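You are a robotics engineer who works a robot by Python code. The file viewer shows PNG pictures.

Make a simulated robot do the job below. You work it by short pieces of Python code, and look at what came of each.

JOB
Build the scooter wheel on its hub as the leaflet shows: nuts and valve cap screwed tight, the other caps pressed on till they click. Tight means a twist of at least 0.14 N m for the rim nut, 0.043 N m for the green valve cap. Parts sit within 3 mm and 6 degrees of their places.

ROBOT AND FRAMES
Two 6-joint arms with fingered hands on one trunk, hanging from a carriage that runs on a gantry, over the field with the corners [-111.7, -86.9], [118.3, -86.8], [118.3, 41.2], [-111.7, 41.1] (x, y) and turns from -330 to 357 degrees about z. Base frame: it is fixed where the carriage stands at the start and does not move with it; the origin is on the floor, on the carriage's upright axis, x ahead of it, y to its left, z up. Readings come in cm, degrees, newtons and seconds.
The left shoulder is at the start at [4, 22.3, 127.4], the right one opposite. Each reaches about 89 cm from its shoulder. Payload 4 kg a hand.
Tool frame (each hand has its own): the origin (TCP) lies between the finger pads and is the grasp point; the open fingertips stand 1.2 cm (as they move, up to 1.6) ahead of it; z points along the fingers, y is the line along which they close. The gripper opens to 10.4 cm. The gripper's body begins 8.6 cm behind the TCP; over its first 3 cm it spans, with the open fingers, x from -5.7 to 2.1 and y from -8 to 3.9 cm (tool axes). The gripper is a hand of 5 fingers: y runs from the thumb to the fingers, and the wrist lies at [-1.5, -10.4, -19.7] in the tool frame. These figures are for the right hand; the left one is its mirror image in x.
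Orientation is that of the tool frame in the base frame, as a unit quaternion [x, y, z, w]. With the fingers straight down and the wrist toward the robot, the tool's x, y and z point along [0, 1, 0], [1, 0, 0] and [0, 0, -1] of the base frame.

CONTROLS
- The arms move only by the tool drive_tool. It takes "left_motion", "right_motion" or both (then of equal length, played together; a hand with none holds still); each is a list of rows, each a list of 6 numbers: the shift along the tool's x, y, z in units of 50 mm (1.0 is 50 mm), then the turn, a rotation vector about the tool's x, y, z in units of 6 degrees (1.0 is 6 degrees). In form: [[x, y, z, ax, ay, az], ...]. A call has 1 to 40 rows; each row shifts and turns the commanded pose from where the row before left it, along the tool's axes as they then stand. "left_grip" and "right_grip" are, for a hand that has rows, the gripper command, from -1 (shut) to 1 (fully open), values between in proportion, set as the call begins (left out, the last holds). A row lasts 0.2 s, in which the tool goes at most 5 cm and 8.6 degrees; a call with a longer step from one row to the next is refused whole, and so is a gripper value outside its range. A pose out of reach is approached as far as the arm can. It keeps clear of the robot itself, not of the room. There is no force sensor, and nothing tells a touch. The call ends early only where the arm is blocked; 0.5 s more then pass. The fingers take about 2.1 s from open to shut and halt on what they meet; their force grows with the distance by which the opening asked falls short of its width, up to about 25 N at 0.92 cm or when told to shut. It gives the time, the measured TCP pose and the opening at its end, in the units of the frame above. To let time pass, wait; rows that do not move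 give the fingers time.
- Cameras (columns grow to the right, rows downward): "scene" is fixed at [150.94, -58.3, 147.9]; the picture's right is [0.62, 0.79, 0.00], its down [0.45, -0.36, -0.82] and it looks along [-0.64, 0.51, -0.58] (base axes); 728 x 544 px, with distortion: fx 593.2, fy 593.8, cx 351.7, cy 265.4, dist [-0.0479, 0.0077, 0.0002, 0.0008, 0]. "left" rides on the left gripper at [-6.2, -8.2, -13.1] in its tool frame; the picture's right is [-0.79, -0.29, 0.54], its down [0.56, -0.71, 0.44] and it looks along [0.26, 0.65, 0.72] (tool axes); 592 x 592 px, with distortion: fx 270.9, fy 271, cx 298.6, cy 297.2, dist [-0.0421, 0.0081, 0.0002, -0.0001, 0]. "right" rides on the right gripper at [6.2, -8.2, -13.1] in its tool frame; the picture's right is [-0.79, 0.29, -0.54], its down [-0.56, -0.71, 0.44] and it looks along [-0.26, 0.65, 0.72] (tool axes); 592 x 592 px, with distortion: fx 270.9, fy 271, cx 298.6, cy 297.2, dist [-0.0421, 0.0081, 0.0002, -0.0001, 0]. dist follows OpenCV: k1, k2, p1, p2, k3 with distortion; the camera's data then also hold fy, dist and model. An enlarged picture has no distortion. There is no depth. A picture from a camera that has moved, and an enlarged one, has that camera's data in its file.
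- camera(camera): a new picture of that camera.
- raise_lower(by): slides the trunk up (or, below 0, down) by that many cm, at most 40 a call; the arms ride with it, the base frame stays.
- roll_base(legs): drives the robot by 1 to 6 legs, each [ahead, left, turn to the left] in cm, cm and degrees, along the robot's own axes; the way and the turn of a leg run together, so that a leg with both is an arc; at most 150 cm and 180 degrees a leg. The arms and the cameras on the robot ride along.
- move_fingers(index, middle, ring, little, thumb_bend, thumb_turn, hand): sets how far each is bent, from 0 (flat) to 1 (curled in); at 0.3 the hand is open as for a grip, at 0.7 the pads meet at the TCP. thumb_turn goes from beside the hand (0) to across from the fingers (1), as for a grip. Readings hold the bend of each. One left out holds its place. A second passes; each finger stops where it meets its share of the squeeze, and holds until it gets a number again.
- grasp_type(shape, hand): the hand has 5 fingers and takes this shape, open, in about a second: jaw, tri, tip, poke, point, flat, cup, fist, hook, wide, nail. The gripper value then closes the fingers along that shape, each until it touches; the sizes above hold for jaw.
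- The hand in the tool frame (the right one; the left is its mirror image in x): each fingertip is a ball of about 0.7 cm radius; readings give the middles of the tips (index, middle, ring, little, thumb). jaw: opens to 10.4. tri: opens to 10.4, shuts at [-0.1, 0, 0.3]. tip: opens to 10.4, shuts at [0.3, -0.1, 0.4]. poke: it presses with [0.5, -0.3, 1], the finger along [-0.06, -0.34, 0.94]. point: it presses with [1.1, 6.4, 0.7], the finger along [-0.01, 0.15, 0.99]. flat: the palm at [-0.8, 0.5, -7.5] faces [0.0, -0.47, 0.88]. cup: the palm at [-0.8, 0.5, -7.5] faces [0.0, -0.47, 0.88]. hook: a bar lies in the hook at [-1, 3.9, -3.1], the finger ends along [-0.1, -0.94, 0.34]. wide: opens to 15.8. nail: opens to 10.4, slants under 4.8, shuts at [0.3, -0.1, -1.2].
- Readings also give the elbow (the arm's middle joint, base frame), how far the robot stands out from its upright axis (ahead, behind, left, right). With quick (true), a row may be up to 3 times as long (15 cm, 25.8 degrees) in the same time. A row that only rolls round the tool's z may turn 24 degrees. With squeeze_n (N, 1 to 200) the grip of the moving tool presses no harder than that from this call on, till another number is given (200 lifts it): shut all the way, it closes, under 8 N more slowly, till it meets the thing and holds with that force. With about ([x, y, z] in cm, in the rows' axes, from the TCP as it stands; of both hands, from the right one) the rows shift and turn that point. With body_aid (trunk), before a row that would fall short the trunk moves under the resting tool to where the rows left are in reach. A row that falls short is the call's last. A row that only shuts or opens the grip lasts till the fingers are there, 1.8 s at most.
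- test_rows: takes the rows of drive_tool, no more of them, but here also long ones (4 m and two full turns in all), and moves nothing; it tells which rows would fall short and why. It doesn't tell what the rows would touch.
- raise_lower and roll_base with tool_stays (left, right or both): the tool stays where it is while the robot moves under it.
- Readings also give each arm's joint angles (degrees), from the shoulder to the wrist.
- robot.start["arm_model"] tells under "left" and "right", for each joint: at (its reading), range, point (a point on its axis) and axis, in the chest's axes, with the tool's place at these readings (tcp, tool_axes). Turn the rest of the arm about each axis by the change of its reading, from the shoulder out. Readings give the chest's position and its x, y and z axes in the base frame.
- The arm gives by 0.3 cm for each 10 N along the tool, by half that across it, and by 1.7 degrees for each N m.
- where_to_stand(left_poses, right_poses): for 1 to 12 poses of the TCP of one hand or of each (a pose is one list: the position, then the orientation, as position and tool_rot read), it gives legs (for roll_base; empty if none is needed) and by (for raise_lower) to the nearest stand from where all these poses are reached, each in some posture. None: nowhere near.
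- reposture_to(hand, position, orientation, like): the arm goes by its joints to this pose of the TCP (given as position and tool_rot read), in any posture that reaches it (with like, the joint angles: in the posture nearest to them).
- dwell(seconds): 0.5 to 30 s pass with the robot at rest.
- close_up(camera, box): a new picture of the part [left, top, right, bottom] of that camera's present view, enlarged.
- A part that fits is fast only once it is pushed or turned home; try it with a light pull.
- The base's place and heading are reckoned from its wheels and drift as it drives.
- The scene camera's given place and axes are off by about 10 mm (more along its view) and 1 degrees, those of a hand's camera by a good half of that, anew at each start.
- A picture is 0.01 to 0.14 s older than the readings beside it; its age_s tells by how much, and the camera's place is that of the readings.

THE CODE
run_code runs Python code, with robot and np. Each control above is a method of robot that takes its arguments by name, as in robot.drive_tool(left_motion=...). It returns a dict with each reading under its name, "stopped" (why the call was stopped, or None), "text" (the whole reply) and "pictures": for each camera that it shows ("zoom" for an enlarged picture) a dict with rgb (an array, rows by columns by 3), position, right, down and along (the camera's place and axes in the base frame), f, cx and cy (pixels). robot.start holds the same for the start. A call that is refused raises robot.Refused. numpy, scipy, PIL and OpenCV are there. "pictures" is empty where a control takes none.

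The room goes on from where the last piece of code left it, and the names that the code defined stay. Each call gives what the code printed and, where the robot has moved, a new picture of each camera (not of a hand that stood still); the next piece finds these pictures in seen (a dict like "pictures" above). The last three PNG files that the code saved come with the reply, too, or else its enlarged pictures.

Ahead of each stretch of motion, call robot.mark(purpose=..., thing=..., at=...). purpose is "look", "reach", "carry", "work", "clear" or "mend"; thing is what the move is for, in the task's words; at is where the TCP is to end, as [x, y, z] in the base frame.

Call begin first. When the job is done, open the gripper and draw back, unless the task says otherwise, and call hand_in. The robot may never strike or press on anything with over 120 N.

Request:
begin()

```text
The code runs in /workdir/runs/start0.
clock: 0.0
left_position: [59.2, 22.14, 105.84]
left_tool_rot: [0.707, 0.707, 0.0, 0.0]
left_grip_width: 10.37
left_shape: jaw
left_bend: [0.3, 0.3, 0.3, 0.3, 0.3, 0.98]
left_fingertips: [[-1.07, 5.76, 0.27], [1.02, 5.9, 0.42], [3.11, 5.91, 0.0], [5.48, 5.44, -1.71], [-0.06, -5.88, 0.18]]
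left_joint angles: [39.3, -9.4, 0.0, 103.4, -9.7, -105.5, -2.2]
left_elbow: [28.03, 16.65, 103.02]
right_position: [46.0, -28.85, 118.82]
right_tool_rot: [0.707, 0.707, 0.002, 0.0]
right_grip_width: 10.38
right_shape: jaw
right_bend: [0.3, 0.3, 0.3, 0.3, 0.3, 0.98]
right_fingertips: [[1.08, 5.79, 0.23], [-1.07, 5.9, 0.41], [-3.08, 5.89, 0.01], [-5.42, 5.52, -1.75], [0.0, -5.88, 0.2]]
right_joint angles: [-6.9, 144.7, 0.0, 139.3, 71.0, -26.0, 84.9]
right_elbow: [10.19, -42.21, 154.9]
trunk travel left (down, up): [-44.7, 35.3]
robot x, y, heading: [0.22, 0.12, -0.2]
stands out: [66.9, 9.4, 28.7, 49.8]
chest position: [0.0, -0.01, 127.44]
chest axes: [[1.0, 0.0, 0.0], [0.0, 1.0, 0.0], [0.0, 0.0, 1.0]]
at 0 s; pictures: scene, right, left
```

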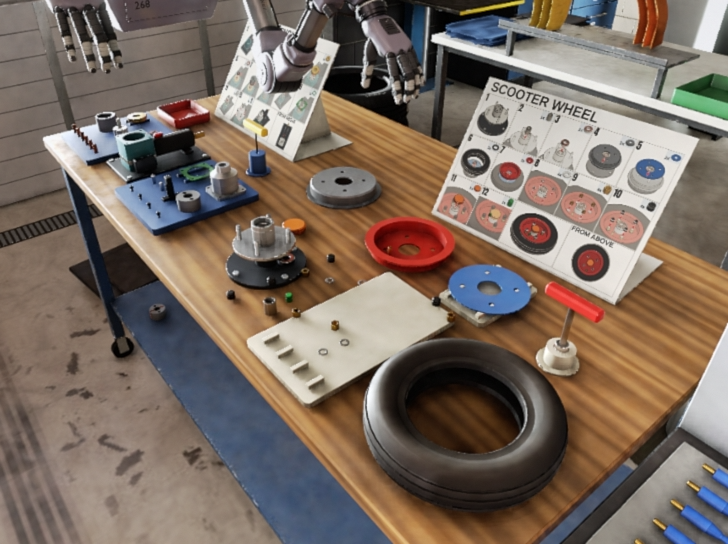

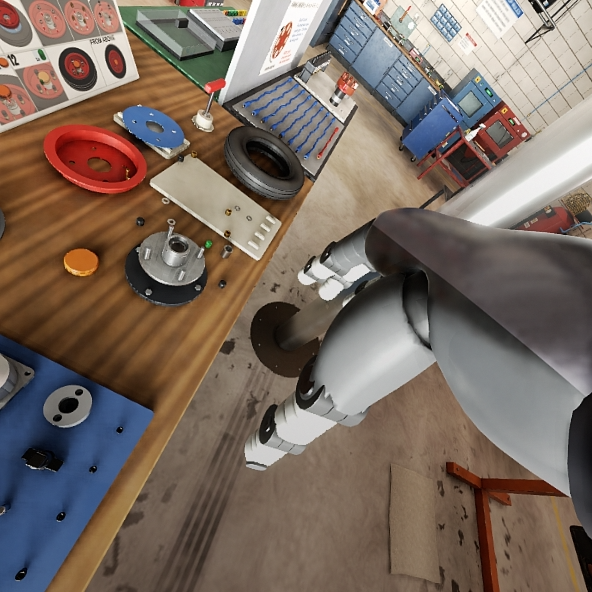

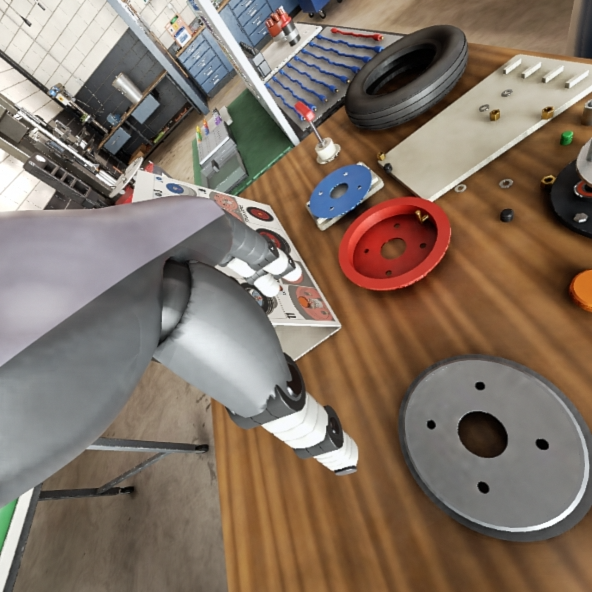

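```python
from PIL import Image
import json
print(robot.start.keys())
print(robot.start['text'])
print(robot.start['arm_model'])
r=robot.close_up(camera='scene',box=[425,70,705,310])
print(r['text'])
Image.fromarray(r['pictures']['zoom']['rgb']).save('leaf.png')
print({k:v for k,v in r['pictures']['zoom'].items() if k!='rgb'}, r['pictures']['zoom']['rgb'].shape)
for c in ['scene','left','right']:
    print(c,{k:v for k,v in robot.start['pictures'][c].items() if k!='rgb'})
```

```text
dict_keys(['stopped', 'text', 'clock', 'left_position', 'left_tool_rot', 'left_grip_width', 'left_shape', 'left_bend', 'left_fingertips', 'left_joint angles', 'left_elbow', 'right_position', 'right_tool_rot', 'right_grip_width', 'right_shape', 'right_bend', 'right_fingertips', 'right_joint angles', 'right_elbow', 'trunk travel left (down, up)', 'robot x, y, heading', 'stands out', 'chest position', 'chest axes', 'pictures', 'arm_model'])
clock: 0.0
left_position: [59.2, 22.14, 105.84]
left_tool_rot: [0.707, 0.707, 0.0, 0.0]
left_grip_width: 10.37
left_shape: jaw
left_bend: [0.3, 0.3, 0.3, 0.3, 0.3, 0.98]
left_fingertips: [[-1.07, 5.76, 0.27], [1.02, 5.9, 0.42], [3.11, 5.91, 0.0], [5.48, 5.44, -1.71], [-0.06, -5.88, 0.18]]
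left_joint angles: [39.3, -9.4, 0.0, 103.4, -9.7, -105.5, -2.2]
left_elbow: [28.03, 16.65, 103.02]
right_position: [46.0, -28.85, 118.82]
right_tool_rot: [0.707, 0.707, 0.002, 0.0]
right_grip_width: 10.38
right_shape: jaw
right_bend: [0.3, 0.3, 0.3, 0.3, 0.3, 0.98]
right_fingertips: [[1.08, 5.79, 0.23], [-1.07, 5.9, 0.41], [-3.08, 5.89, 0.01], [-5.42, 5.52, -1.75], [0.0, -5.88, 0.2]]
right_joint angles: [-6.9, 144.7, 0.0, 139.3, 71.0, -26.0, 84.9]
right_elbow: [10.19, -42.21, 154.9]
trunk travel left (down, up): [-44.7, 35.3]
robot x, y, heading: [0.22, 0.12, -0.2]
stands out: [66.9, 9.4, 28.7, 49.8]
chest position: [0.0, -0.01, 127.44]
chest axes: [[1.0, 0.0, 0.0], [0.0, 1.0, 0.0], [0.0, 0.0, 1.0]]
{'left': {'at': [39.31, -9.39, 0.0, 103.39, -9.71, -105.52, -2.23], 'range': [[-66.0, 170.0], [-23.0, 147.0], [0.0, 0.0], [2.0, 144.0], [-164.0, 164.0], [-115.0, 115.0], [-172.0, 172.0]], 'point': [[4.0, 15.24, 0.0], [4.0, 22.3, 0.0], [10.45, 20.61, -7.88], [27.85, 16.68, -24.35], [36.24, 16.58, -18.32], [48.82, 23.62, -1.81], [52.13, 23.62, -6.2]], 'axis': [[0.0, -1.0, 0.0], [0.7738, 0.0, 0.6335], [0.0, 0.0, 0.0], [-0.1034, -0.9866, 0.1262], [-0.608, -0.0378, -0.793], [0.0309, -0.9992, 0.0239], [-0.6018, 0.0005, 0.7986]], 'slides': [False, False, False, False, False, False, False], 'tcp': [59.26, 22.11, -21.53], 'tool_axes': [[0.0002, 1.0, -0.0005], [1.0, -0.0002, 0.0], [0.0, -0.0005, -1.0]]}, 'right': {'at': [-6.88, 144.73, 0.0, 139.33, 71.01, -25.99, 84.88], 'range': [[-66.0, 170.0], [-23.0, 147.0], [0.0, 0.0], [2.0, 144.0], [-164.0, 164.0], [-115.0, 115.0], [-172.0, 172.0]], 'point': [[4.0, -15.23, 0.0], [4.0, -22.3, 0.0], [5.01, -28.26, 8.37], [10.37, -42.17, 27.53], [18.5, -38.98, 22.01], [35.51, -30.34, 11.21], [38.82, -30.34, 6.82]], 'axis': [[0.0, -1.0, 0.0], [-0.9928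, 0.0, 0.1198], [0.0, 0.0, 0.0], [0.0691, 0.8164, 0.5733], [0.5728, 0.438, -0.6929], [0.7948, -0.0901, 0.6001], [0.6027, 0.0017, -0.798]], 'slides': [False, False, False, False, False, False, False], 'tcp': [45.97, -28.8, -8.5], 'tool_axes': [[-0.0002, 1.0, 0.0019], [1.0, 0.0002, 0.0011], [0.0011, 0.0019, -1.0]]}}
2.22 times; it has an f, cx and cy of its own
{'position': array([150.94, -58.3 , 147.9 ]), 'right': array([0.6182, 0.7861, 0.    ]), 'down': array([ 0.4521, -0.3556, -0.818 ]), 'along': array([-0.643 ,  0.5057, -0.5752]), 'f': 1316.5, 'cx': -117.4, 'cy': 442.3, 'age_s': 0.076} (543, 728, 3)
scene {'position': array([150.94, -58.3 , 147.9 ]), 'right': array([0.6182, 0.7861, 0.    ]), 'down': array([ 0.4521, -0.3556, -0.818 ]), 'along': array([-0.643 ,  0.5057, -0.5752]), 'f': 593.2, 'cx': 351.7, 'cy': 265.4, 'fy': 593.8, 'dist': array([-0.0479,  0.0077,  0.0002,  0.0008,  0.    ]), 'model': 'radial', 'age_s': 0.076}
left {'position': array([ 50.95,  16.11, 119.03]), 'right': array([-0.2906, -0.7891, -0.5411]), 'down': array([-0.706 ,  0.5587, -0.4353]), 'along': array([ 0.6459,  0.2555, -0.7195]), 'f': 270.9, 'cx': 298.6, 'cy': 297.2, 'fy': 271.0, 'dist': array([-0.0421,  0.0081,  0.0002, -0.0001,  0.    ]), 'model': 'radial', 'age_s': 0.032}
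right {'position': array([ 37.58, -22.71, 132.16]), 'right': array([ 0.289 , -0.7893,  0.5417]), 'down': array([-0.7052, -0.5583, -0.4371]), 'along': array([ 0.6474, -0.2557, -0.718 ]), 'f': 270.9, 'cx': 298.6, 'cy': 297.2, 'fy': 271.0, 'dist': array([-0.0421,  0.0081,  0.0002, -0.0001,  0.    ]), 'model': 'radial', 'age_s': 0.035}
at 0 s; pictures: leaf.png
```

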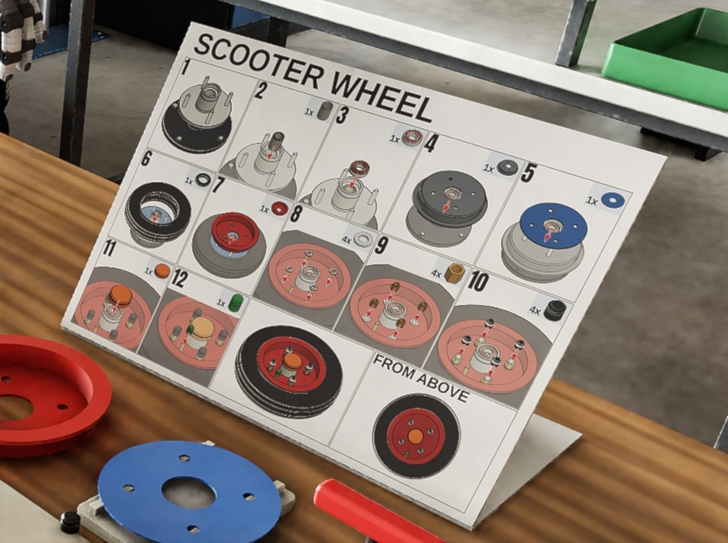

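```python
def zoom(cam,box,name=None):
    r=robot.close_up(camera=cam,box=[int(b) for b in box])
    p=r['pictures']['zoom']
    if name: Image.fromarray(p['rgb']).save(name+'.png')
    return p
zoom('scene',[455,85,575,175],'a')
zoom('scene',[565,115,685,205],'b')
zoom('scene',[435,140,555,235],'c')
```

```text
at 0 s; pictures: a.png, b.png, c.png
```

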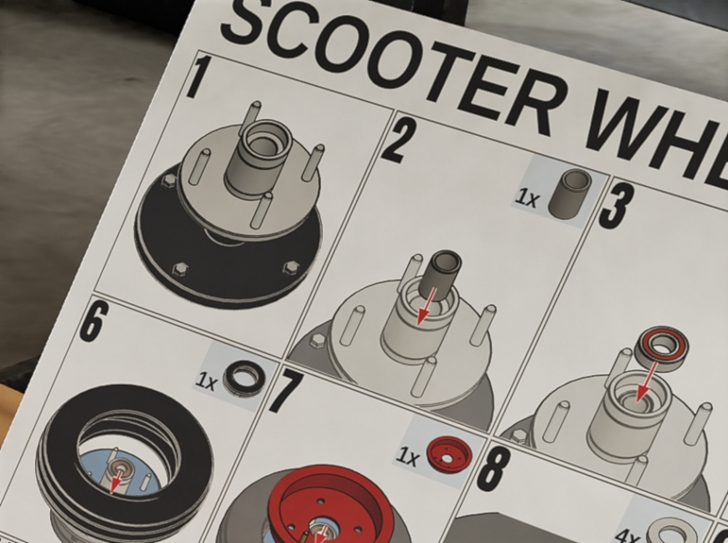

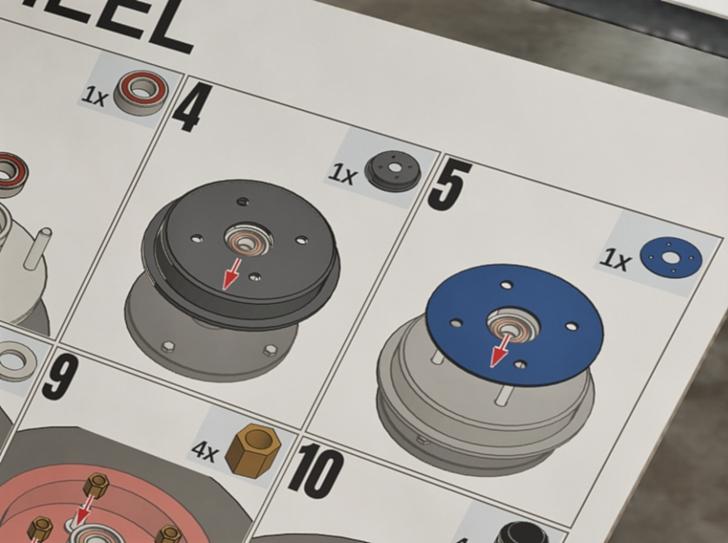

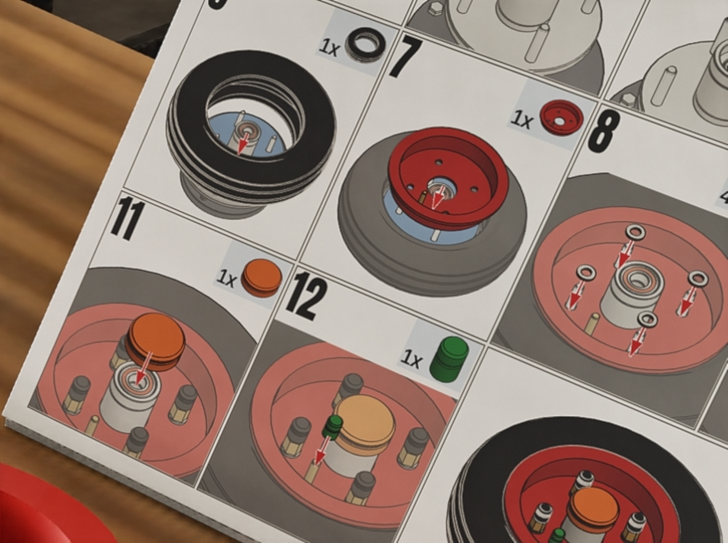

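```python
zoom('scene',[520,165,650,255],'a')
zoom('scene',[500,200,630,297],'b')
zoom('scene',[210,200,350,330],'c')
```

```text
at 0 s; pictures: a.png, b.png, c.png
```

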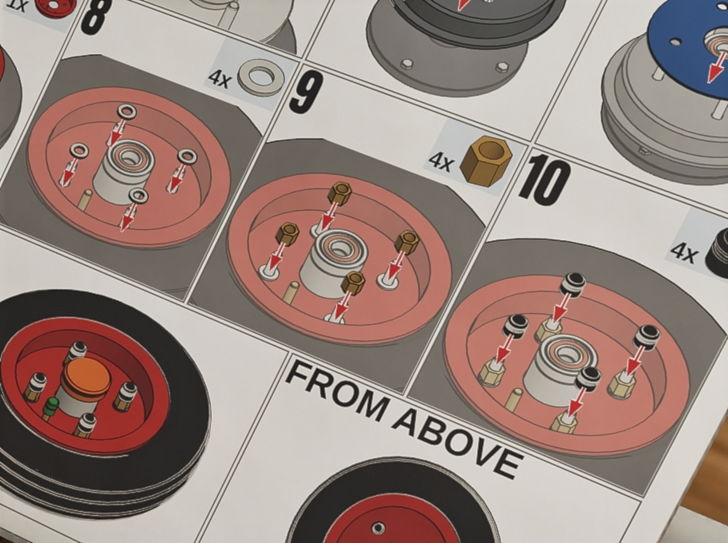

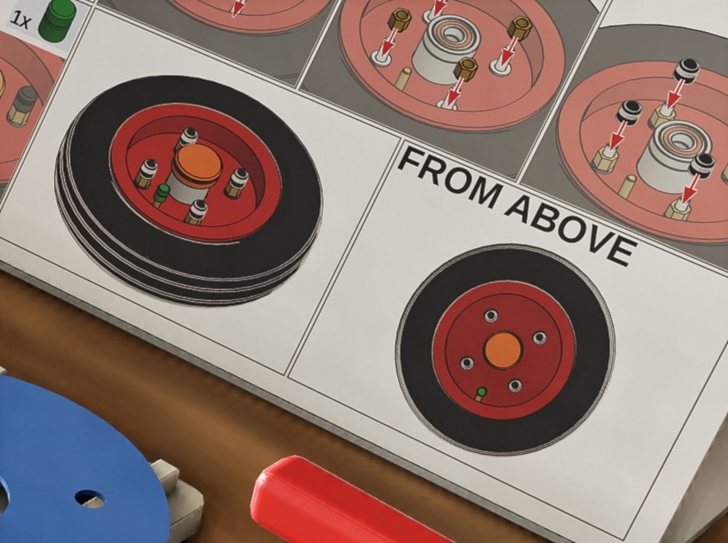

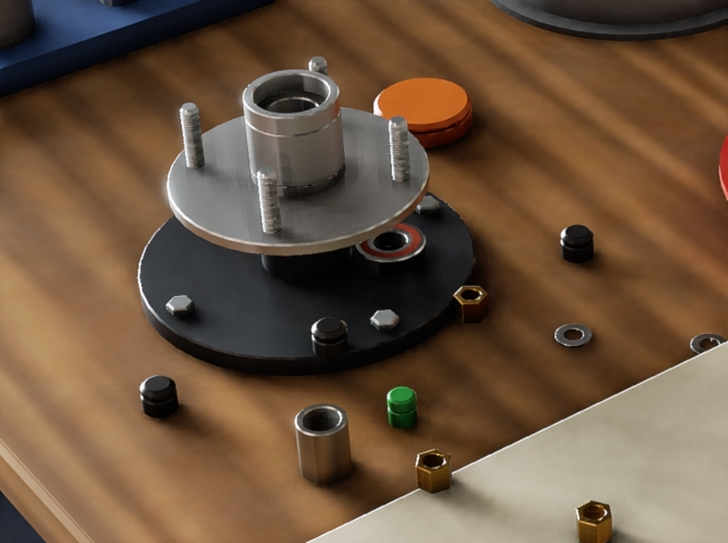

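```python
zoom('scene',[240,270,460,410],'a')
zoom('scene',[350,200,540,340],'b')
zoom('scene',[480,260,640,390],'c')
```

```text
at 0 s; pictures: a.png, b.png, c.png
```

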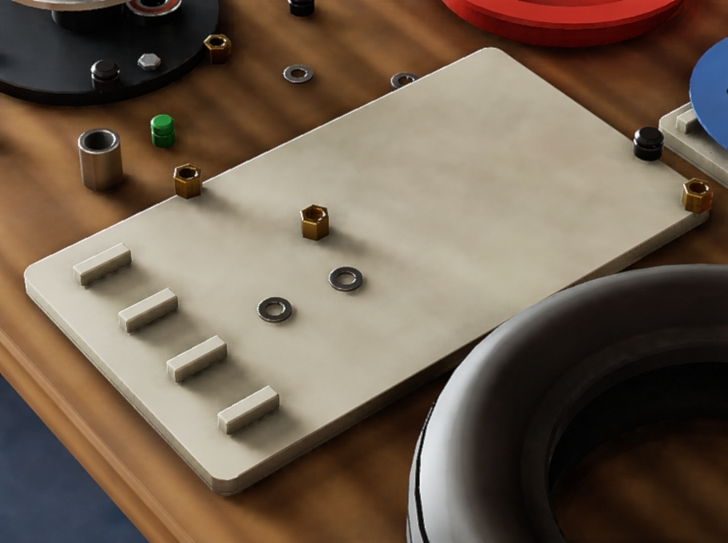

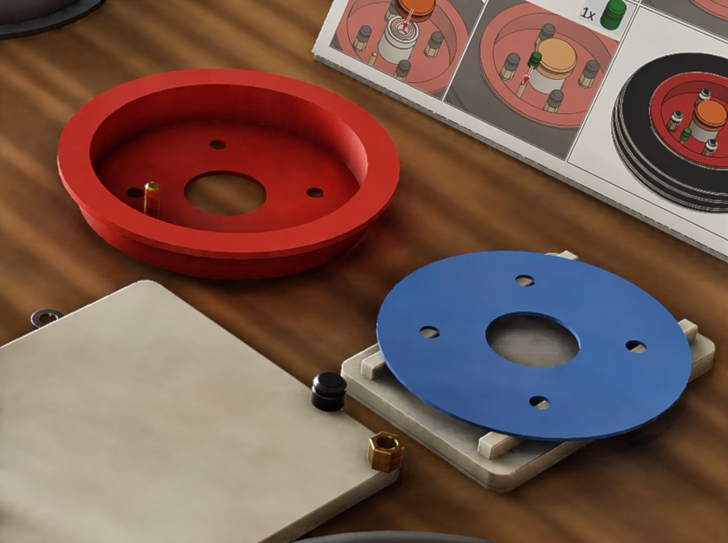

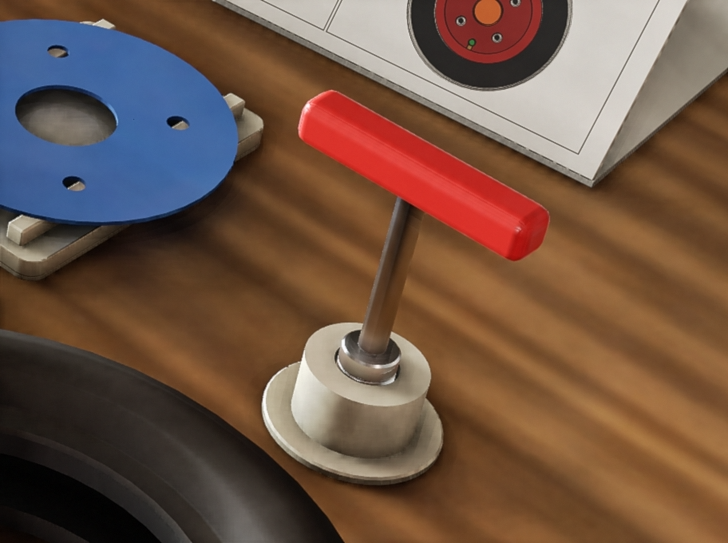

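```python
zoom('right',[110,190,260,320],'a')
zoom('left',[440,60,592,250],'b')
zoom('left',[290,130,470,300],'c')
```

```text
at 0 s; pictures: a.png, b.png, c.png
```

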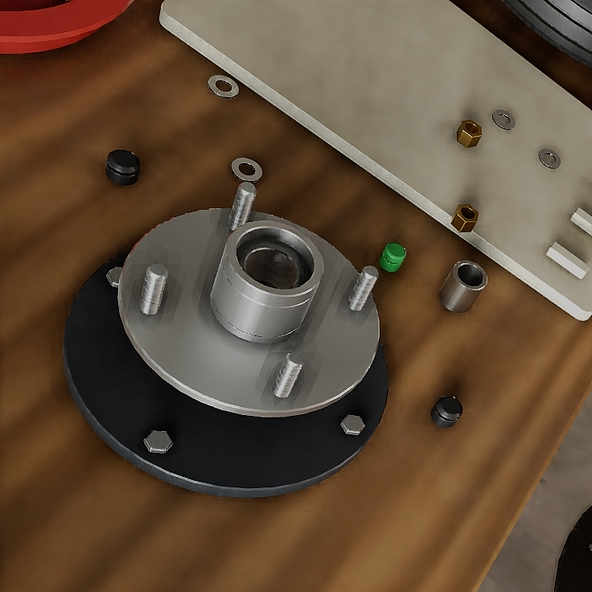

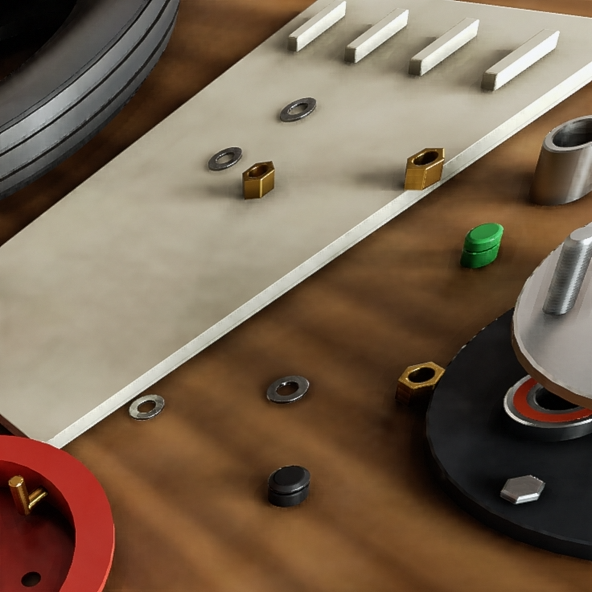

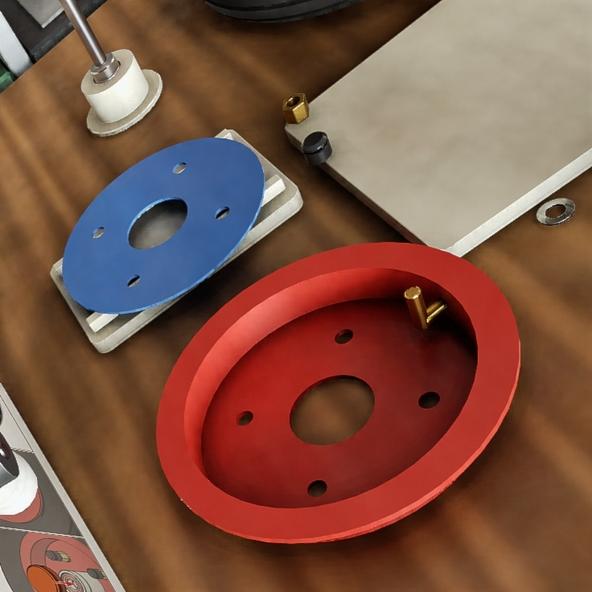

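```python
import cv2, pickle, os, time
from scipy.spatial.transform import Rotation as Rot
from scipy.optimize import least_squares
np.set_printoptions(precision=2,suppress=True,linewidth=150)
def ray(p,uv):
    u,v=uv
    if 'dist' in p and p['dist'] is not None:
        K=np.array([[p['f'],0,p['cx']],[0,p.get('fy',p['f']),p['cy']],[0,0,1.]])
        x,y=cv2.undistortPoints(np.array([[[u,v]]],float),K,np.array(p['dist'],float)).ravel()
    else:
        x,y=(u-p['cx'])/p['f'],(v-p['cy'])/p['f']
    d=x*np.array(p['right'])+y*np.array(p['down'])+np.array(p['along'])
    return np.array(p['position'],float),d/np.linalg.norm(d)
def proj(p,X):
    X=np.atleast_2d(X)-p['position']
    x=X@p['right'];y=X@p['down'];z=X@p['along']
    x=x/z;y=y/z
    if 'dist' in p and p['dist'] is not None:
        k1,k2,p1,p2,k3=p['dist'];r2=x*x+y*y;rad=1+k1*r2+k2*r2**2+k3*r2**3
        x,y=x*rad+2*p1*x*y+p2*(r2+2*x*x),y*rad+p1*(r2+2*y*y)+2*p2*x*y
    return np.stack([p['f']*x+p['cx'],p.get('fy',p['f'])*y+p['cy']],-1)
def tri(obs):
    A=np.zeros((3,3));b=np.zeros(3);rs=[]
    for p,uv in obs:
        o,d=ray(p,uv);M=np.eye(3)-np.outer(d,d);A+=M;b+=M@o;rs.append((o,M))
    X=np.linalg.solve(A,b)
    return X,[round(float(np.linalg.norm(M@(X-o))),2) for o,M in rs]
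def onz(p,uv,z):
    o,d=ray(p,uv);return o+d*(z-o[2])/d[2]
S1=zoom('scene',[210,200,350,330]);S2=zoom('scene',[240,270,460,410]);S3=zoom('scene',[350,200,540,340]);S4=zoom('scene',[480,260,640,390])
R1=zoom('right',[110,190,260,320]);L1=zoom('left',[440,60,592,250]);L2=zoom('left',[290,130,470,300])
S0=robot.start['pictures']['scene'];L0=robot.start['pictures']['left'];R0=robot.start['pictures']['right']
pts={
'stud_a':[(S1,(190,106)),(R1,(293,357))],
'stud_b':[(S1,(317,60)),(R1,(155,269))],
'stud_c':[(S1,(398,120)),(R1,(247,187)),(L1,(583,233))],
'stud_d':[(S1,(267,174)),(R1,(369,271))],
'boss':[(S1,(291,91)),(R1,(274,256))],
'spacer_top':[(S1,(321,418)),(R1,(469,274)),(L1,(577,133))],
'green_top':[(S1,(401,394)),(R1,(395,251)),(L1,(485,233))],
'cap1_top':[(S1,(157,384)),(R1,(449,405))],
'cap2_top':[(S1,(577,232)),(R1,(123,160)),(L1,(290,476))],
'wash1':[(S1,(573,335)),(R1,(246,169)),(L1,(288,389))],
'wash2':[(S1,(708,343)),(R1,(223,86)),(L1,(146,406))],
'wash3':[(S2,(345,278)),(R1,(503,119)),(L1,(225,158))],
'wash4':[(S2,(274,309)),(R1,(549,158)),(L1,(298,109))],
'nut1':[(S1,(471,294)),(L1,(422,373))],
'nut2':[(S1,(433,459)),(R1,(467,212)),(L1,(427,157))],
'nut3':[(S1,(594,510)),(R1,(470,127)),(L1,(259,169))],
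'nut4':[(S3,(385,442)),(L2,(294,101))],
'cap4':[(S3,(329,380)),(L2,(315,141))],
'valve':[(S3,(152,185)),(L2,(412,292))],
'bluec':[(S3,(533,339)),(L2,(158,222))],
'redc':[(S3,(225,193)),(L2,(332,409))],
}
for k,o in pts.items(): print(k,*tri(o))
```

```text
stud_a [ 64.35 -16.59  91.11] [0.26, 0.26]
stud_b [ 64.32 -10.11  91.09] [0.18, 0.18]
stud_c [ 70.73 -10.13  91.06] [0.17, 0.22, 0.23]
stud_d [ 70.91 -16.56  90.86] [0.29, 0.29]
boss [ 67.55 -13.31  92.15] [0.2, 0.2]
spacer_top [ 79.63 -19.99  84.87] [0.28, 0.47, 0.32]
green_top [ 78.93 -15.84  83.65] [0.23, 0.38, 0.34]
cap1_top [ 72.16 -23.32  83.57] [0.42, 0.42]
cap2_top [73.71 -2.91 83.63] [0.22, 0.19, 0.32]
wash1 [78.73 -6.82 82.47] [0.23, 0.3, 0.38]
wash2 [82.97 -2.62 82.51] [0.26, 0.25, 0.4]
wash3 [ 94.38 -15.55  83.32] [0.31, 0.49, 0.57]
wash4 [ 93.99 -19.45  83.29] [0.31, 0.54, 0.56]
nut1 [74.6  -9.53 83.39] [0.21, 0.21]
nut2 [ 84.1  -17.66  84.42] [0.28, 0.46, 0.44]
nut3 [ 90.56 -14.53  84.42] [0.33, 0.46, 0.56]
nut4 [101.26   1.12  84.38] [0.52, 0.52]
cap4 [96.7   2.24 84.45] [0.51, 0.51]
valve [81.19  5.35 85.78] [0.35, 0.35]
bluec [100.38  11.76  84.36] [0.57, 0.57]
redc [80.66 10.98 82.67] [0.38, 0.38]
at 0 s; pictures: 019_zoom.png, 020_zoom.png, 021_zoom.png
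```

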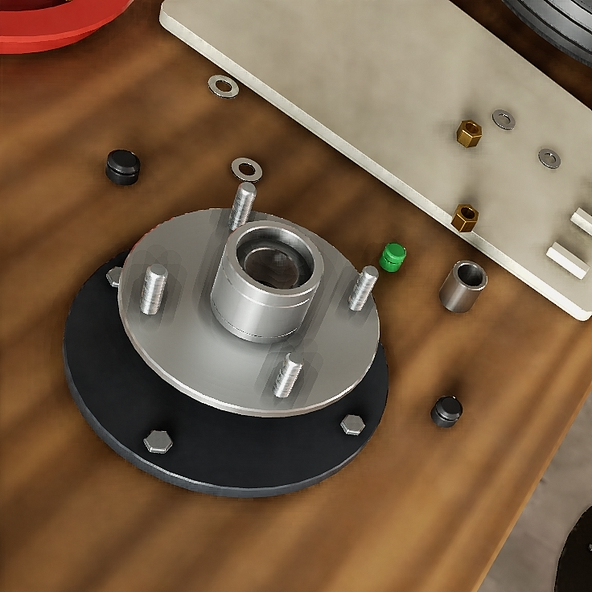

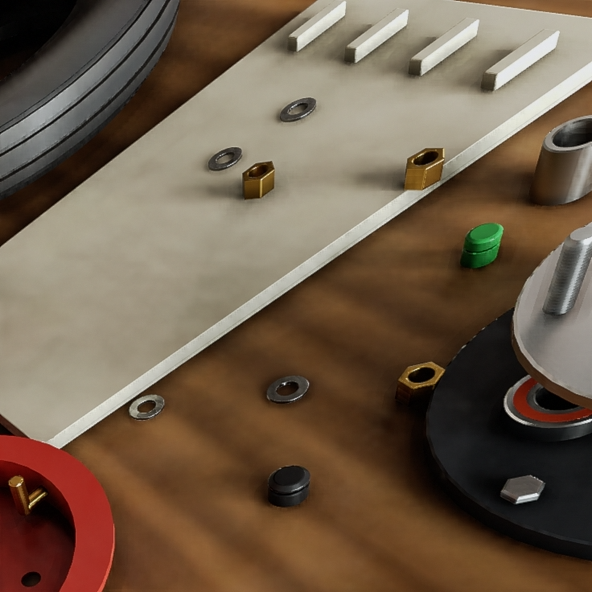

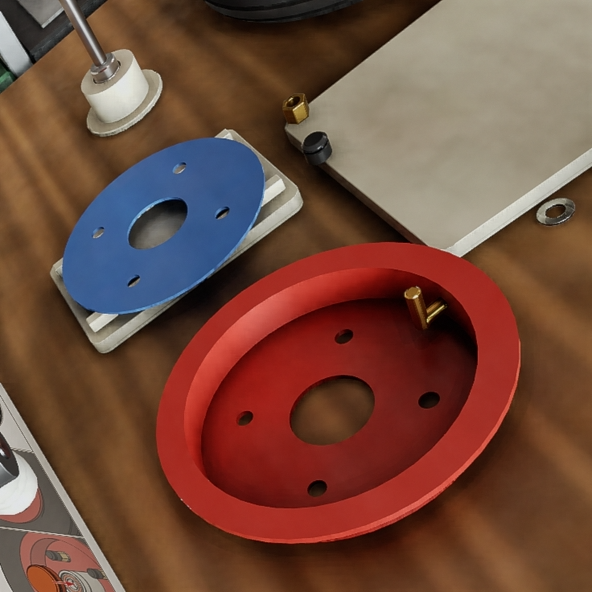

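```python
S5=zoom('scene',[270,140,400,240],'a');S6=zoom('scene',[350,325,590,520],'b');L3=zoom('left',[390,340,592,560],'c')
```

```text
at 0 s; pictures: a.png, b.png, c.png
```

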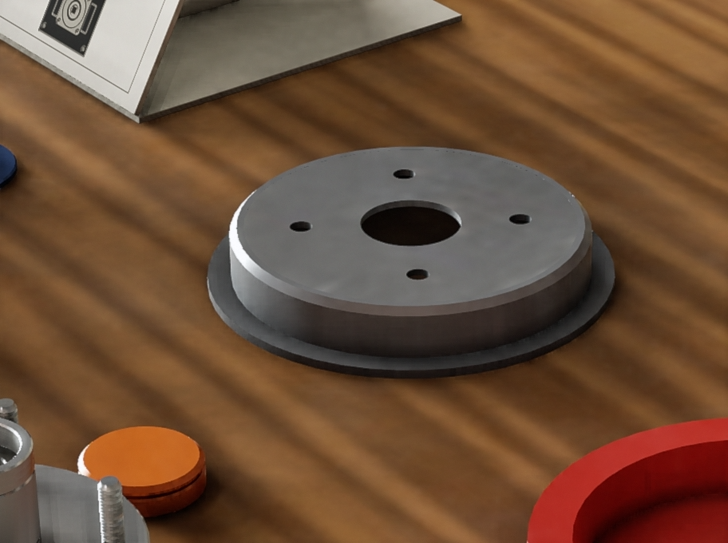

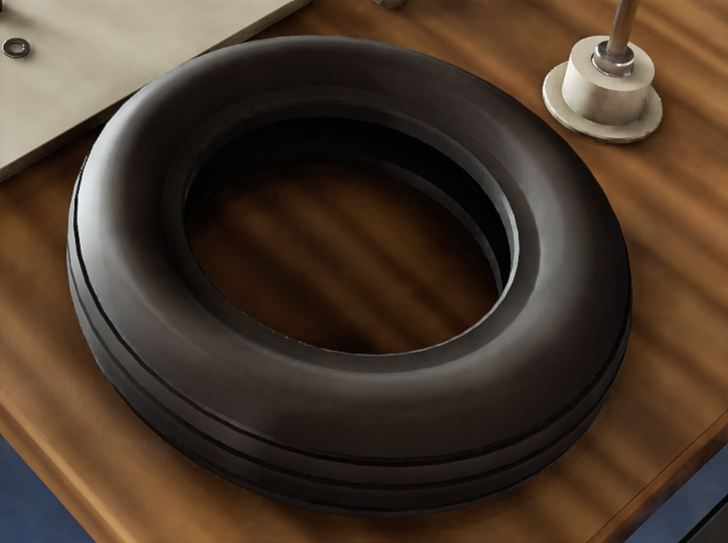

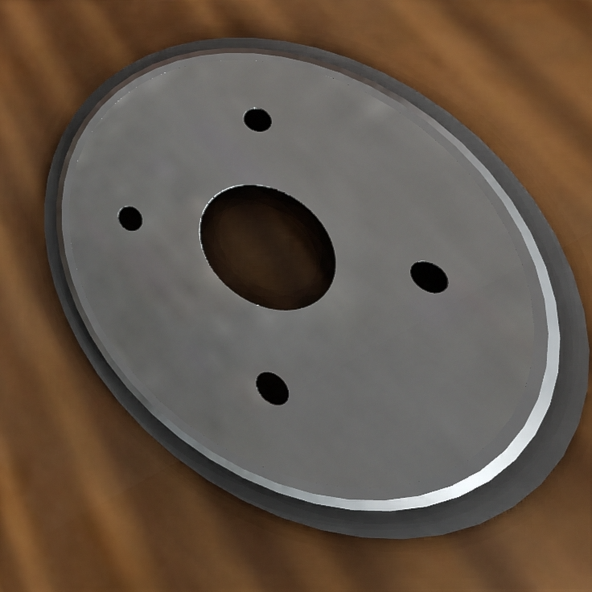

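```python
S7=zoom('scene',[230,0,450,130],'a');S8=zoom('scene',[30,0,230,130],'b');L4=zoom('left',[500,130,592,320],'c')
```

```text
at 0 s; pictures: a.png, b.png, c.png
```

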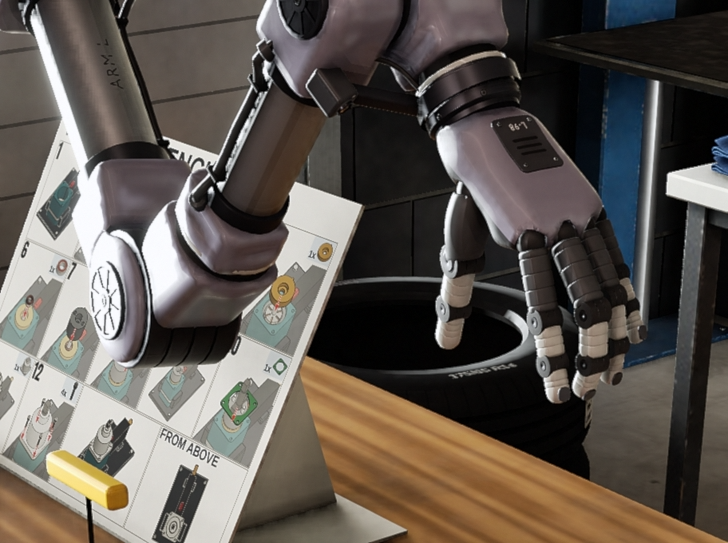

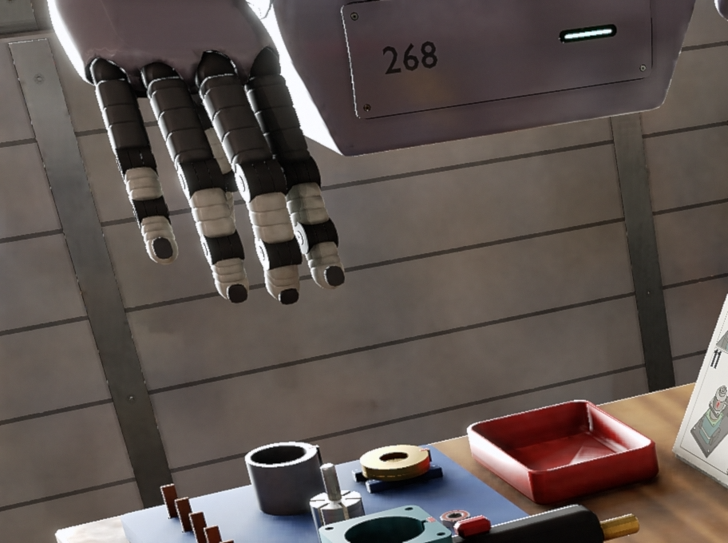

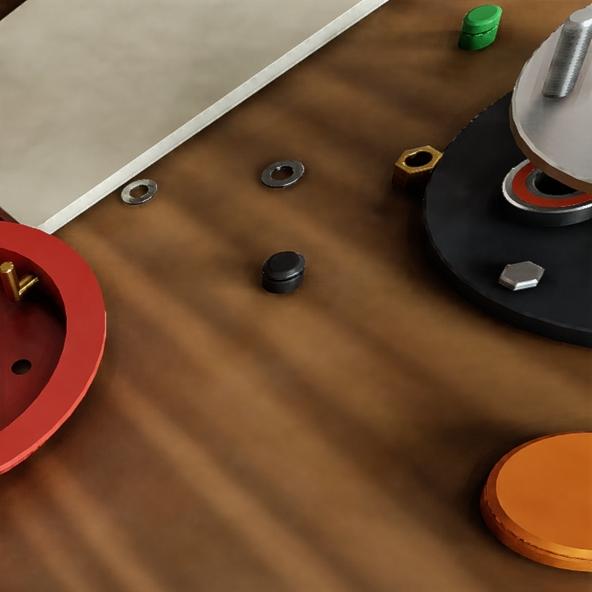

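```python
pts.update({
'g1':[(S5,(403,174)),(L3,(272,388))],
'g2':[(S5,(519,218)),(L3,(130,218))],
'g3':[(S5,(417,273)),(L3,(257,120))],
'g4':[(S5,(300,226)),(L3,(429,277))],
'r1':[(S3,(218,144)),(L2,(317,488))],
'r2':[(S3,(315,192)),(L2,(245,418))],
'r4':[(S3,(135,192)),(L2,(429,400))],
'b1':[(S3,(525,280)),(L2,(134,281))],
'b2':[(S3,(636,346)),(L2,(98,233))],
'b3':[(S3,(540,402)),(L2,(179,167))],
'b4':[(S3,(429,331)),(L2,(222,213))],
'bolt1':[(S1,(427,202)),(L1,(522,488))],
'bolt2':[(S1,(180,303)),(R1,(353,424))],
})
CAMS={'scene':[S0,S1,S2,S3,S4,S5,S6,S7,S8],'left':[L0,L1,L2,L3,L4],'right':[R0,R1]}
for c,l in CAMS.items():
    for p in l: p['cam']=c
def corr(p,e):
    # e: shift (camera axes, cm) and turn (camera axes, deg)
    Rm=np.stack([p['right'],p['down'],p['along']],1)
    U,_,Vt=np.linalg.svd(Rm);Rm=U@Vt
    R2=Rm@Rot.from_rotvec(np.radians(e[3:6])).as_matrix()
    q=dict(p);q['position']=p['position']+Rm@e[:3];q['right'],q['down'],q['along']=R2.T
    return q
E={c:np.zeros(6) for c in CAMS}
def C(p): return corr(p,E[p['cam']])
names=list(pts);X0=np.array([tri(pts[k])[0] for k in names])
def res(x):
    e={c:x[6*i:6*i+6] for i,c in enumerate(CAMS)};X=x[18:].reshape(-1,3);r=[]
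    for k,Xk in zip(names,X):
        for p,uv in pts[k]: r+=list((proj(corr(p,e[p['cam']]),Xk)[0]-uv)/1.5)
    r+=list(e['scene']/np.array([.6,.6,1.2,.6,.6,.6]))+list(e['left']/.35)+list(e['right']/.35)
    D=dict(zip(names,X))
    for grp in (['stud_a','stud_b','stud_c','stud_d'],['g1','g2','g3','g4'],['b1','b2','b3','b4'],['wash1','wash2'],['wash3','wash4'],['cap1_top','cap2_top'],['nut2','nut3','nut4'],['r1','r2','r4']):
        z=np.array([D[g][2] for g in grp]);r+=list((z-z.mean())/0.03)
    r.append(((D['nut3'][2]-D['wash3'][2])-(D['nut1'][2]-D['wash1'][2]))/0.05)
    return np.array(r)
s=least_squares(res,np.r_[np.zeros(18),X0.ravel()],loss='soft_l1')
for i,c in enumerate(CAMS): E[c]=s.x[6*i:6*i+6];print(c,E[c])
P={k:X for k,X in zip(names,s.x[18:].reshape(-1,3))}
for k in names: print(k,P[k],[np.round(proj(C(p),P[k])[0]-uv,1) for p,uv in pts[k]])
```

```text
scene [-0.09  0.02  2.61  0.05 -0.02  0.07]
left [-0.16  0.05  0.2  -0.11 -0.08 -0.65]
right [ 0.29  0.09 -0.07 -0.15  0.05  0.31]
stud_a [ 64.64 -16.61  90.99] [array([0. , 0.6]), array([-0.3,  0.1])]
stud_b [ 64.62 -10.17  90.98] [array([ 0.4, -0.1]), array([0.1, 0.4])]
stud_c [ 71.14 -10.21  90.99] [array([-0.9,  0.2]), array([0.1, 0.1]), array([-0.4,  0.5])]
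stud_d [ 71.17 -16.66  90.96] [array([-0.1, -2.6]), array([ 1. , -0.5])]
boss [ 67.87 -13.4   92.08] [array([-0.1,  0.1]), array([-0.1, -0.2])]
spacer_top [ 79.97 -19.97  85.02] [array([1.4, 0.4]), array([-0.2, -0. ]), array([ 0.9, -0.2])]
green_top [ 79.23 -15.84  83.79] [array([0.1, 0.4]), array([-0.8, -0.3]), array([ 0.3, -0.4])]
cap1_top [ 72.27 -23.33  83.69] [array([ 0.7, -0. ]), array([0.4, 1. ])]
cap2_top [73.99 -2.98 83.69] [array([-0.9, -0. ]), array([ 0.2, -0.8]), array([-0.2,  0.2])]
wash1 [78.98 -6.88 82.59] [array([-0. , -0.3]), array([-0.2,  0.2]), array([-0.2, -0.6])]
wash2 [83.16 -2.7  82.61] [array([0.4, 0.9]), array([-0.4, -0.3]), array([0.9, 0.3])]
wash3 [ 94.52 -15.57  83.59] [array([ 0.4, -0.1]), array([0.1, 0.1]), array([0.3, 0. ])]
wash4 [ 94.14 -19.43  83.59] [array([ 0.4, -0.2]), array([-0.1,  0.1]), array([ 0.2, -0.3])]
nut1 [74.9  -9.41 83.61] [array([-0.6, -0.3]), array([-0.4, -0.2])]
nut2 [ 84.38 -17.67  84.61] [array([-0.3, -0.2]), array([-0.1,  0.3]), array([-0.5, -0.4])]
nut3 [ 90.78 -14.58  84.62] [array([-0.6,  0.1]), array([0.7, 0.3]), array([-0.7,  1.3])]
nut4 [100.92   1.33  84.61] [array([ 0.1, -0.1]), array([ 0. , -0.2])]
cap4 [96.45  2.41 84.65] [array([-0.4,  0.1]), array([-0.6, -0. ])]
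valve [81.22  5.4  85.84] [array([ 0.1, -0. ]), array([0.1, 0. ])]
bluec [99.91 11.89 84.51] [array([-0.4,  0.2]), array([-0.7, -0.1])]
redc [80.6  10.99 82.75] [array([-0.3,  0.1]), array([-0.3, -0. ])]
g1 [49.41 18.59 85.04] [array([ 0.2, -0.4]), array([ 0.2, -0.1])]
g2 [55.76 19.83 85.04] [array([0. , 0.3]), array([-0. ,  0.1])]
g3 [56.98 13.51 85.04] [array([0.1, 0.2]), array([0.1, 0.1])]
g4 [50.64 12.25 85.04] [array([ 0.3, -0.1]), array([ 0.2, -0.1])]
r1 [76.97 13.87 82.78] [array([ 0.1, -0. ]), array([0.1, 0. ])]
r2 [83.41 14.63 82.78] [array([-0.1,  0.1]), array([-0.1,  0. ])]
r4 [77.72  7.44 82.78] [array([-0.1, -0. ]), array([-0.1, -0. ])]
b1 [96.6  15.17 84.48] [array([-0.1, -0.2]), array([-0.3, -0.3])]
b2 [103.1   15.21  84.48] [array([ 0.2, -0.3]), array([ 0.3, -0.2])]
b3 [103.13   8.69  84.49] [array([0.2, 0.3]), array([0.6, 0.7])]
b4 [96.57  8.72 84.49] [array([ 0.2, -0.1]), array([0.3, 0. ])]
bolt1 [67.89 -7.   83.8 ] [array([-0.1, -0. ]), array([-0.1,  0. ])]
bolt2 [ 67.9  -19.85  83.81] [array([-0.3,  0.1]), array([-0.2, -0.3])]
at 0 s; pictures: none, as the robot has not moved
```

```python
def circ3(p,uvs,z):
    Q=np.array([onz(C(p),uv,z)[:2] for uv in uvs])
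    A=np.c_[2*Q,np.ones(len(Q))];c=np.linalg.lstsq(A,(Q**2).sum(1),rcond=None)[0]
    r=np.sqrt(c[2]+c[0]**2+c[1]**2)
    return c[:2],round(r,2),np.round(np.linalg.norm(Q-c[:2],axis=1)-r,2)
def rz(p,uv,c,r):
    # point where the ray meets a vertical cylinder (near side)
    o,d=ray(C(p),uv);oo=o[:2]-np.array(c[:2]);a=d[:2]@d[:2];b=oo@d[:2];cc=oo@oo-r*r
    t=(-b-np.sqrt(max(b*b-a*cc,0)))/a;return o+t*d
def axd(p,uv,c):
    # distance of the ray from a vertical axis (silhouette radius) and z there
    o,d=ray(C(p),uv);oo=o[:2]-np.array(c[:2]);t=-(oo@d[:2])/(d[:2]@d[:2]);X=o+t*d
    return round(np.linalg.norm(X[:2]-c[:2]),2),round(X[2],2)
hub=np.array([67.88,-13.41])
print('flange',axd(S1,(167,182),hub),axd(S1,(429,172),hub))
print('studbase',axd(S1,(194,163),P['stud_a']),axd(S1,(401,178),P['stud_c']),axd(S1,(272,229),P['stud_d']))
print('flange front',rz(S1,(300,248),hub,6.0),rz(S1,(300,256),hub,6.0))
print('base',axd(S1,(138,275),hub),axd(S1,(476,255),hub))
print('boss',axd(S1,(244,100),hub),axd(S1,(340,95),hub),'bore',axd(S1,(255,93),hub),axd(S1,(329,89),hub))
print('column',axd(S1,(262,260),hub),axd(S1,(352,255),hub))
print('bearing',tri([(C(S1),(391,240)),(C(L1),(558,392))]),circ3(S1,[(356,246),(391,259),(425,238),(372,257),(414,252)],84.2),circ3(L1,[(504,400),(515,418),(545,426),(580,424),(520,378)],84.2))
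print('cap3',onz(C(S1),(329,327),84.6))
print('spacer',axd(S1,(295,420),P['spacer_top']),axd(S1,(348,418),P['spacer_top']),axd(S1,(304,419),P['spacer_top']),axd(S1,(326,470),P['spacer_top']))
print('green',axd(S1,(386,400),P['green_top']),axd(S1,(417,400),P['green_top']))
print('cap',axd(S1,(560,243),P['cap2_top']),axd(S1,(594,243),P['cap2_top']))
print('washer',axd(S1,(554,336),P['wash1']),axd(S1,(592,335),P['wash1']),axd(S1,(563,335),P['wash1']))
print('nut',axd(S1,(576,512),P['nut3']),axd(S1,(612,512),P['nut3']))
print('stud',axd(S1,(389,140),P['stud_c']),axd(S1,(408,140),P['stud_c']))
g=np.mean([P['g%d'%i] for i in (1,2,3,4)],0);print('grey',g)
print(axd(S5,(230,250),g),axd(S5,(593,240),g),axd(S5,(207,280),g),axd(S5,(616,268),g),axd(S5,(361,223),g),axd(S5,(462,221),g),axd(S5,(290,226),P['g4']))
rd=P['redc'];print('red',rd,axd(S3,(57,163),rd),axd(S3,(400,168),rd),axd(S3,(90,157),rd),axd(S3,(368,165),rd),axd(S3,(184,193),rd),axd(S3,(80,215),rd))
b=P['bluec'];print('blue',b,axd(S3,(377,330),b),axd(S3,(692,355),b),axd(S3,(486,338),b))
o=tri([(C(S1),(423,101)),(C(R0),(81,261))]);print('orange',o,axd(S5,(79,465),o[0]),axd(S5,(206,465),o[0]))
print('tyre',tri([(C(S6),(351,234)),(C(L0),(405,65))]))
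for z in (87.5,88,88.5,89): print(z,circ3(S6,[(183,210),(215,150),(330,116),(450,152),(519,245),(480,320),(380,353),(260,323)],z))
print('T',tri([(C(S4),(425,160)),(C(R0),(215,85)),(C(L0),(305,109))]),tri([(C(S4),(369,350)),(C(L2),(104,65))]))
print('table edge',[onz(C(S0),uv,82.45) for uv in [(44,138),(200,328),(392,543),(590,543),(660,430),(727,275),(330,93)]])
print('leaflet',[onz(C(S0),uv,82.45) for uv in [(432,213),(615,305),(662,262),(214,115),(294,161),(352,142)]],tri([(C(S0),(698,140)),(C(L0),(140,166))]))
print('tray',[onz(C(S2),uv,83.45) for uv in [(20,272),(222,487),(490,42),(716,206)]])
print('trunk',[onz(C(S8),uv,z) for uv in [(343,155),(664,106)] for z in (100,105,110)])
```

```text
flange (np.float64(5.67), np.float64(88.33)) (np.float64(5.65), np.float64(87.57))
studbase (np.float64(0.14), np.float64(88.12)) (np.float64(0.01), np.float64(88.05)) (np.float64(0.06), np.float64(88.09))
flange front [ 73.03 -16.49  88.04] [ 73.01 -16.52  87.64]
base (np.float64(7.47), np.float64(83.82)) (np.float64(7.51), np.float64(83.08))
boss (np.float64(2.0), np.float64(91.89)) (np.float64(2.07), np.float64(91.71)) bore (np.float64(1.51), np.float64(92.17)) (np.float64(1.63), np.float64(92.04))
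column (np.float64(2.02), np.float64(83.58)) (np.float64(1.97), np.float64(83.37))
bearing (array([ 70.25, -10.39,  84.36]), [0.05, 0.05]) (array([ 69.9 , -10.29]), np.float64(1.56), array([-0.  ,  0.01,  0.01, -0.  , -0.01])) (array([ 70.16, -10.54]), np.float64(1.63), array([ 0.01,  0.  , -0.02,  0.01, -0.01]))
cap3 [ 74.37 -16.22  84.6 ]
spacer (np.float64(1.08), np.float64(85.1)) (np.float64(1.01), np.float64(84.9)) (np.float64(0.73), np.float64(85.09)) (np.float64(0.07), np.float64(82.36))
green (np.float64(0.63), np.float64(83.57)) (np.float64(0.63), np.float64(83.43))
cap (np.float64(0.74), np.float64(83.11)) (np.float64(0.8), np.float64(83.06))
washer (np.float64(0.82), np.float64(82.56)) (np.float64(0.82), np.float64(82.55)) (np.float64(0.43), np.float64(82.59))
nut (np.float64(0.67), np.float64(84.55)) (np.float64(0.71), np.float64(84.51))
stud (np.float64(0.41), np.float64(90.03)) (np.float64(0.41), np.float64(89.96))
grey [53.2  16.04 85.04]
(np.float64(7.54), np.float64(84.05)) (np.float64(7.65), np.float64(84.38)) (np.float64(8.56), np.float64(82.73)) (np.float64(8.65), np.float64(83.13)) (np.float64(2.04), np.float64(85.03)) (np.float64(2.17), np.float64(85.09)) (np.float64(0.43), np.float64(85.05))
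red [80.6  10.99 82.75] (np.float64(8.55), np.float64(84.44)) (np.float64(8.59), np.float64(85.38)) (np.float64(6.89), np.float64(84.75)) (np.float64(7.01), np.float64(85.28)) (np.float64(2.06), np.float64(82.63)) (np.float64(7.33), np.float64(81.22))
blue [99.91 11.89 84.51] (np.float64(6.93), np.float64(83.99)) (np.float64(6.87), np.float64(85.49)) (np.float64(2.04), np.float64(84.18))
orange (array([60.04, -2.09, 83.6 ]), [0.09, 0.09]) (np.float64(2.31), np.float64(83.47)) (np.float64(2.46), np.float64(83.14))
tyre (array([117.78, -14.68,  87.86]), [0.72, 0.72])
87.5 (array([117.37, -13.37]), np.float64(7.49), array([ 0.28,  0.07, -0.33, -0.06,  0.37, -0.06, -0.23, -0.08]))
88 (array([117.64, -13.74]), np.float64(7.42), array([ 0.27,  0.07, -0.32, -0.06,  0.37, -0.06, -0.23, -0.08]))
88.5 (array([117.91, -14.11]), np.float64(7.36), array([ 0.27,  0.07, -0.32, -0.06,  0.37, -0.06, -0.23, -0.08]))
89 (array([118.18, -14.48]), np.float64(7.3), array([ 0.27,  0.07, -0.32, -0.06,  0.36, -0.06, -0.23, -0.08]))
T (array([117.15,   7.91,  94.58]), [0.3, 0.24, 0.31]) (array([117.27,   7.92,  86.12]), [0.0, 0.0])
table edge [array([-23.44, -29.73,  82.45]), array([ 76.21, -31.31,  82.45]), array([123.39, -31.03,  82.45]), array([137.5 , -13.48,  82.45]), array([134.1 ,   8.02,  82.45]), array([123.36,  52.15,  82.45]), array([-2.66, 53.47, 82.45])]
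leaflet [array([72.92, 24.85, 82.45]), array([115.09,  27.51,  82.45]), array([113.48,  46.47,  82.45]), array([-8.66, 15.13, 82.45]), array([32.81, 16.03, 82.45]), array([32.58, 34.75, 82.45])] (array([114.23,  41.27, 109.08]), [0.14, 0.14])
tray [array([ 84.49, -27.36,  83.45]), array([101.39, -27.4 ,  83.45]), array([84.16,  2.52, 83.45]), array([101.62,   2.12,  83.45])]
trunk [array([-50.74,   6.85, 100.  ]), array([-29.19,  -0.04, 105.  ]), array([ -7.63,  -6.93, 110.  ]), array([-50.23,  38.54, 100.  ]), array([-28.73,  28.23, 105.  ]), array([ -7.23,  17.93, 110.  ])]
at 0 s; pictures: none, as the robot has not moved
```

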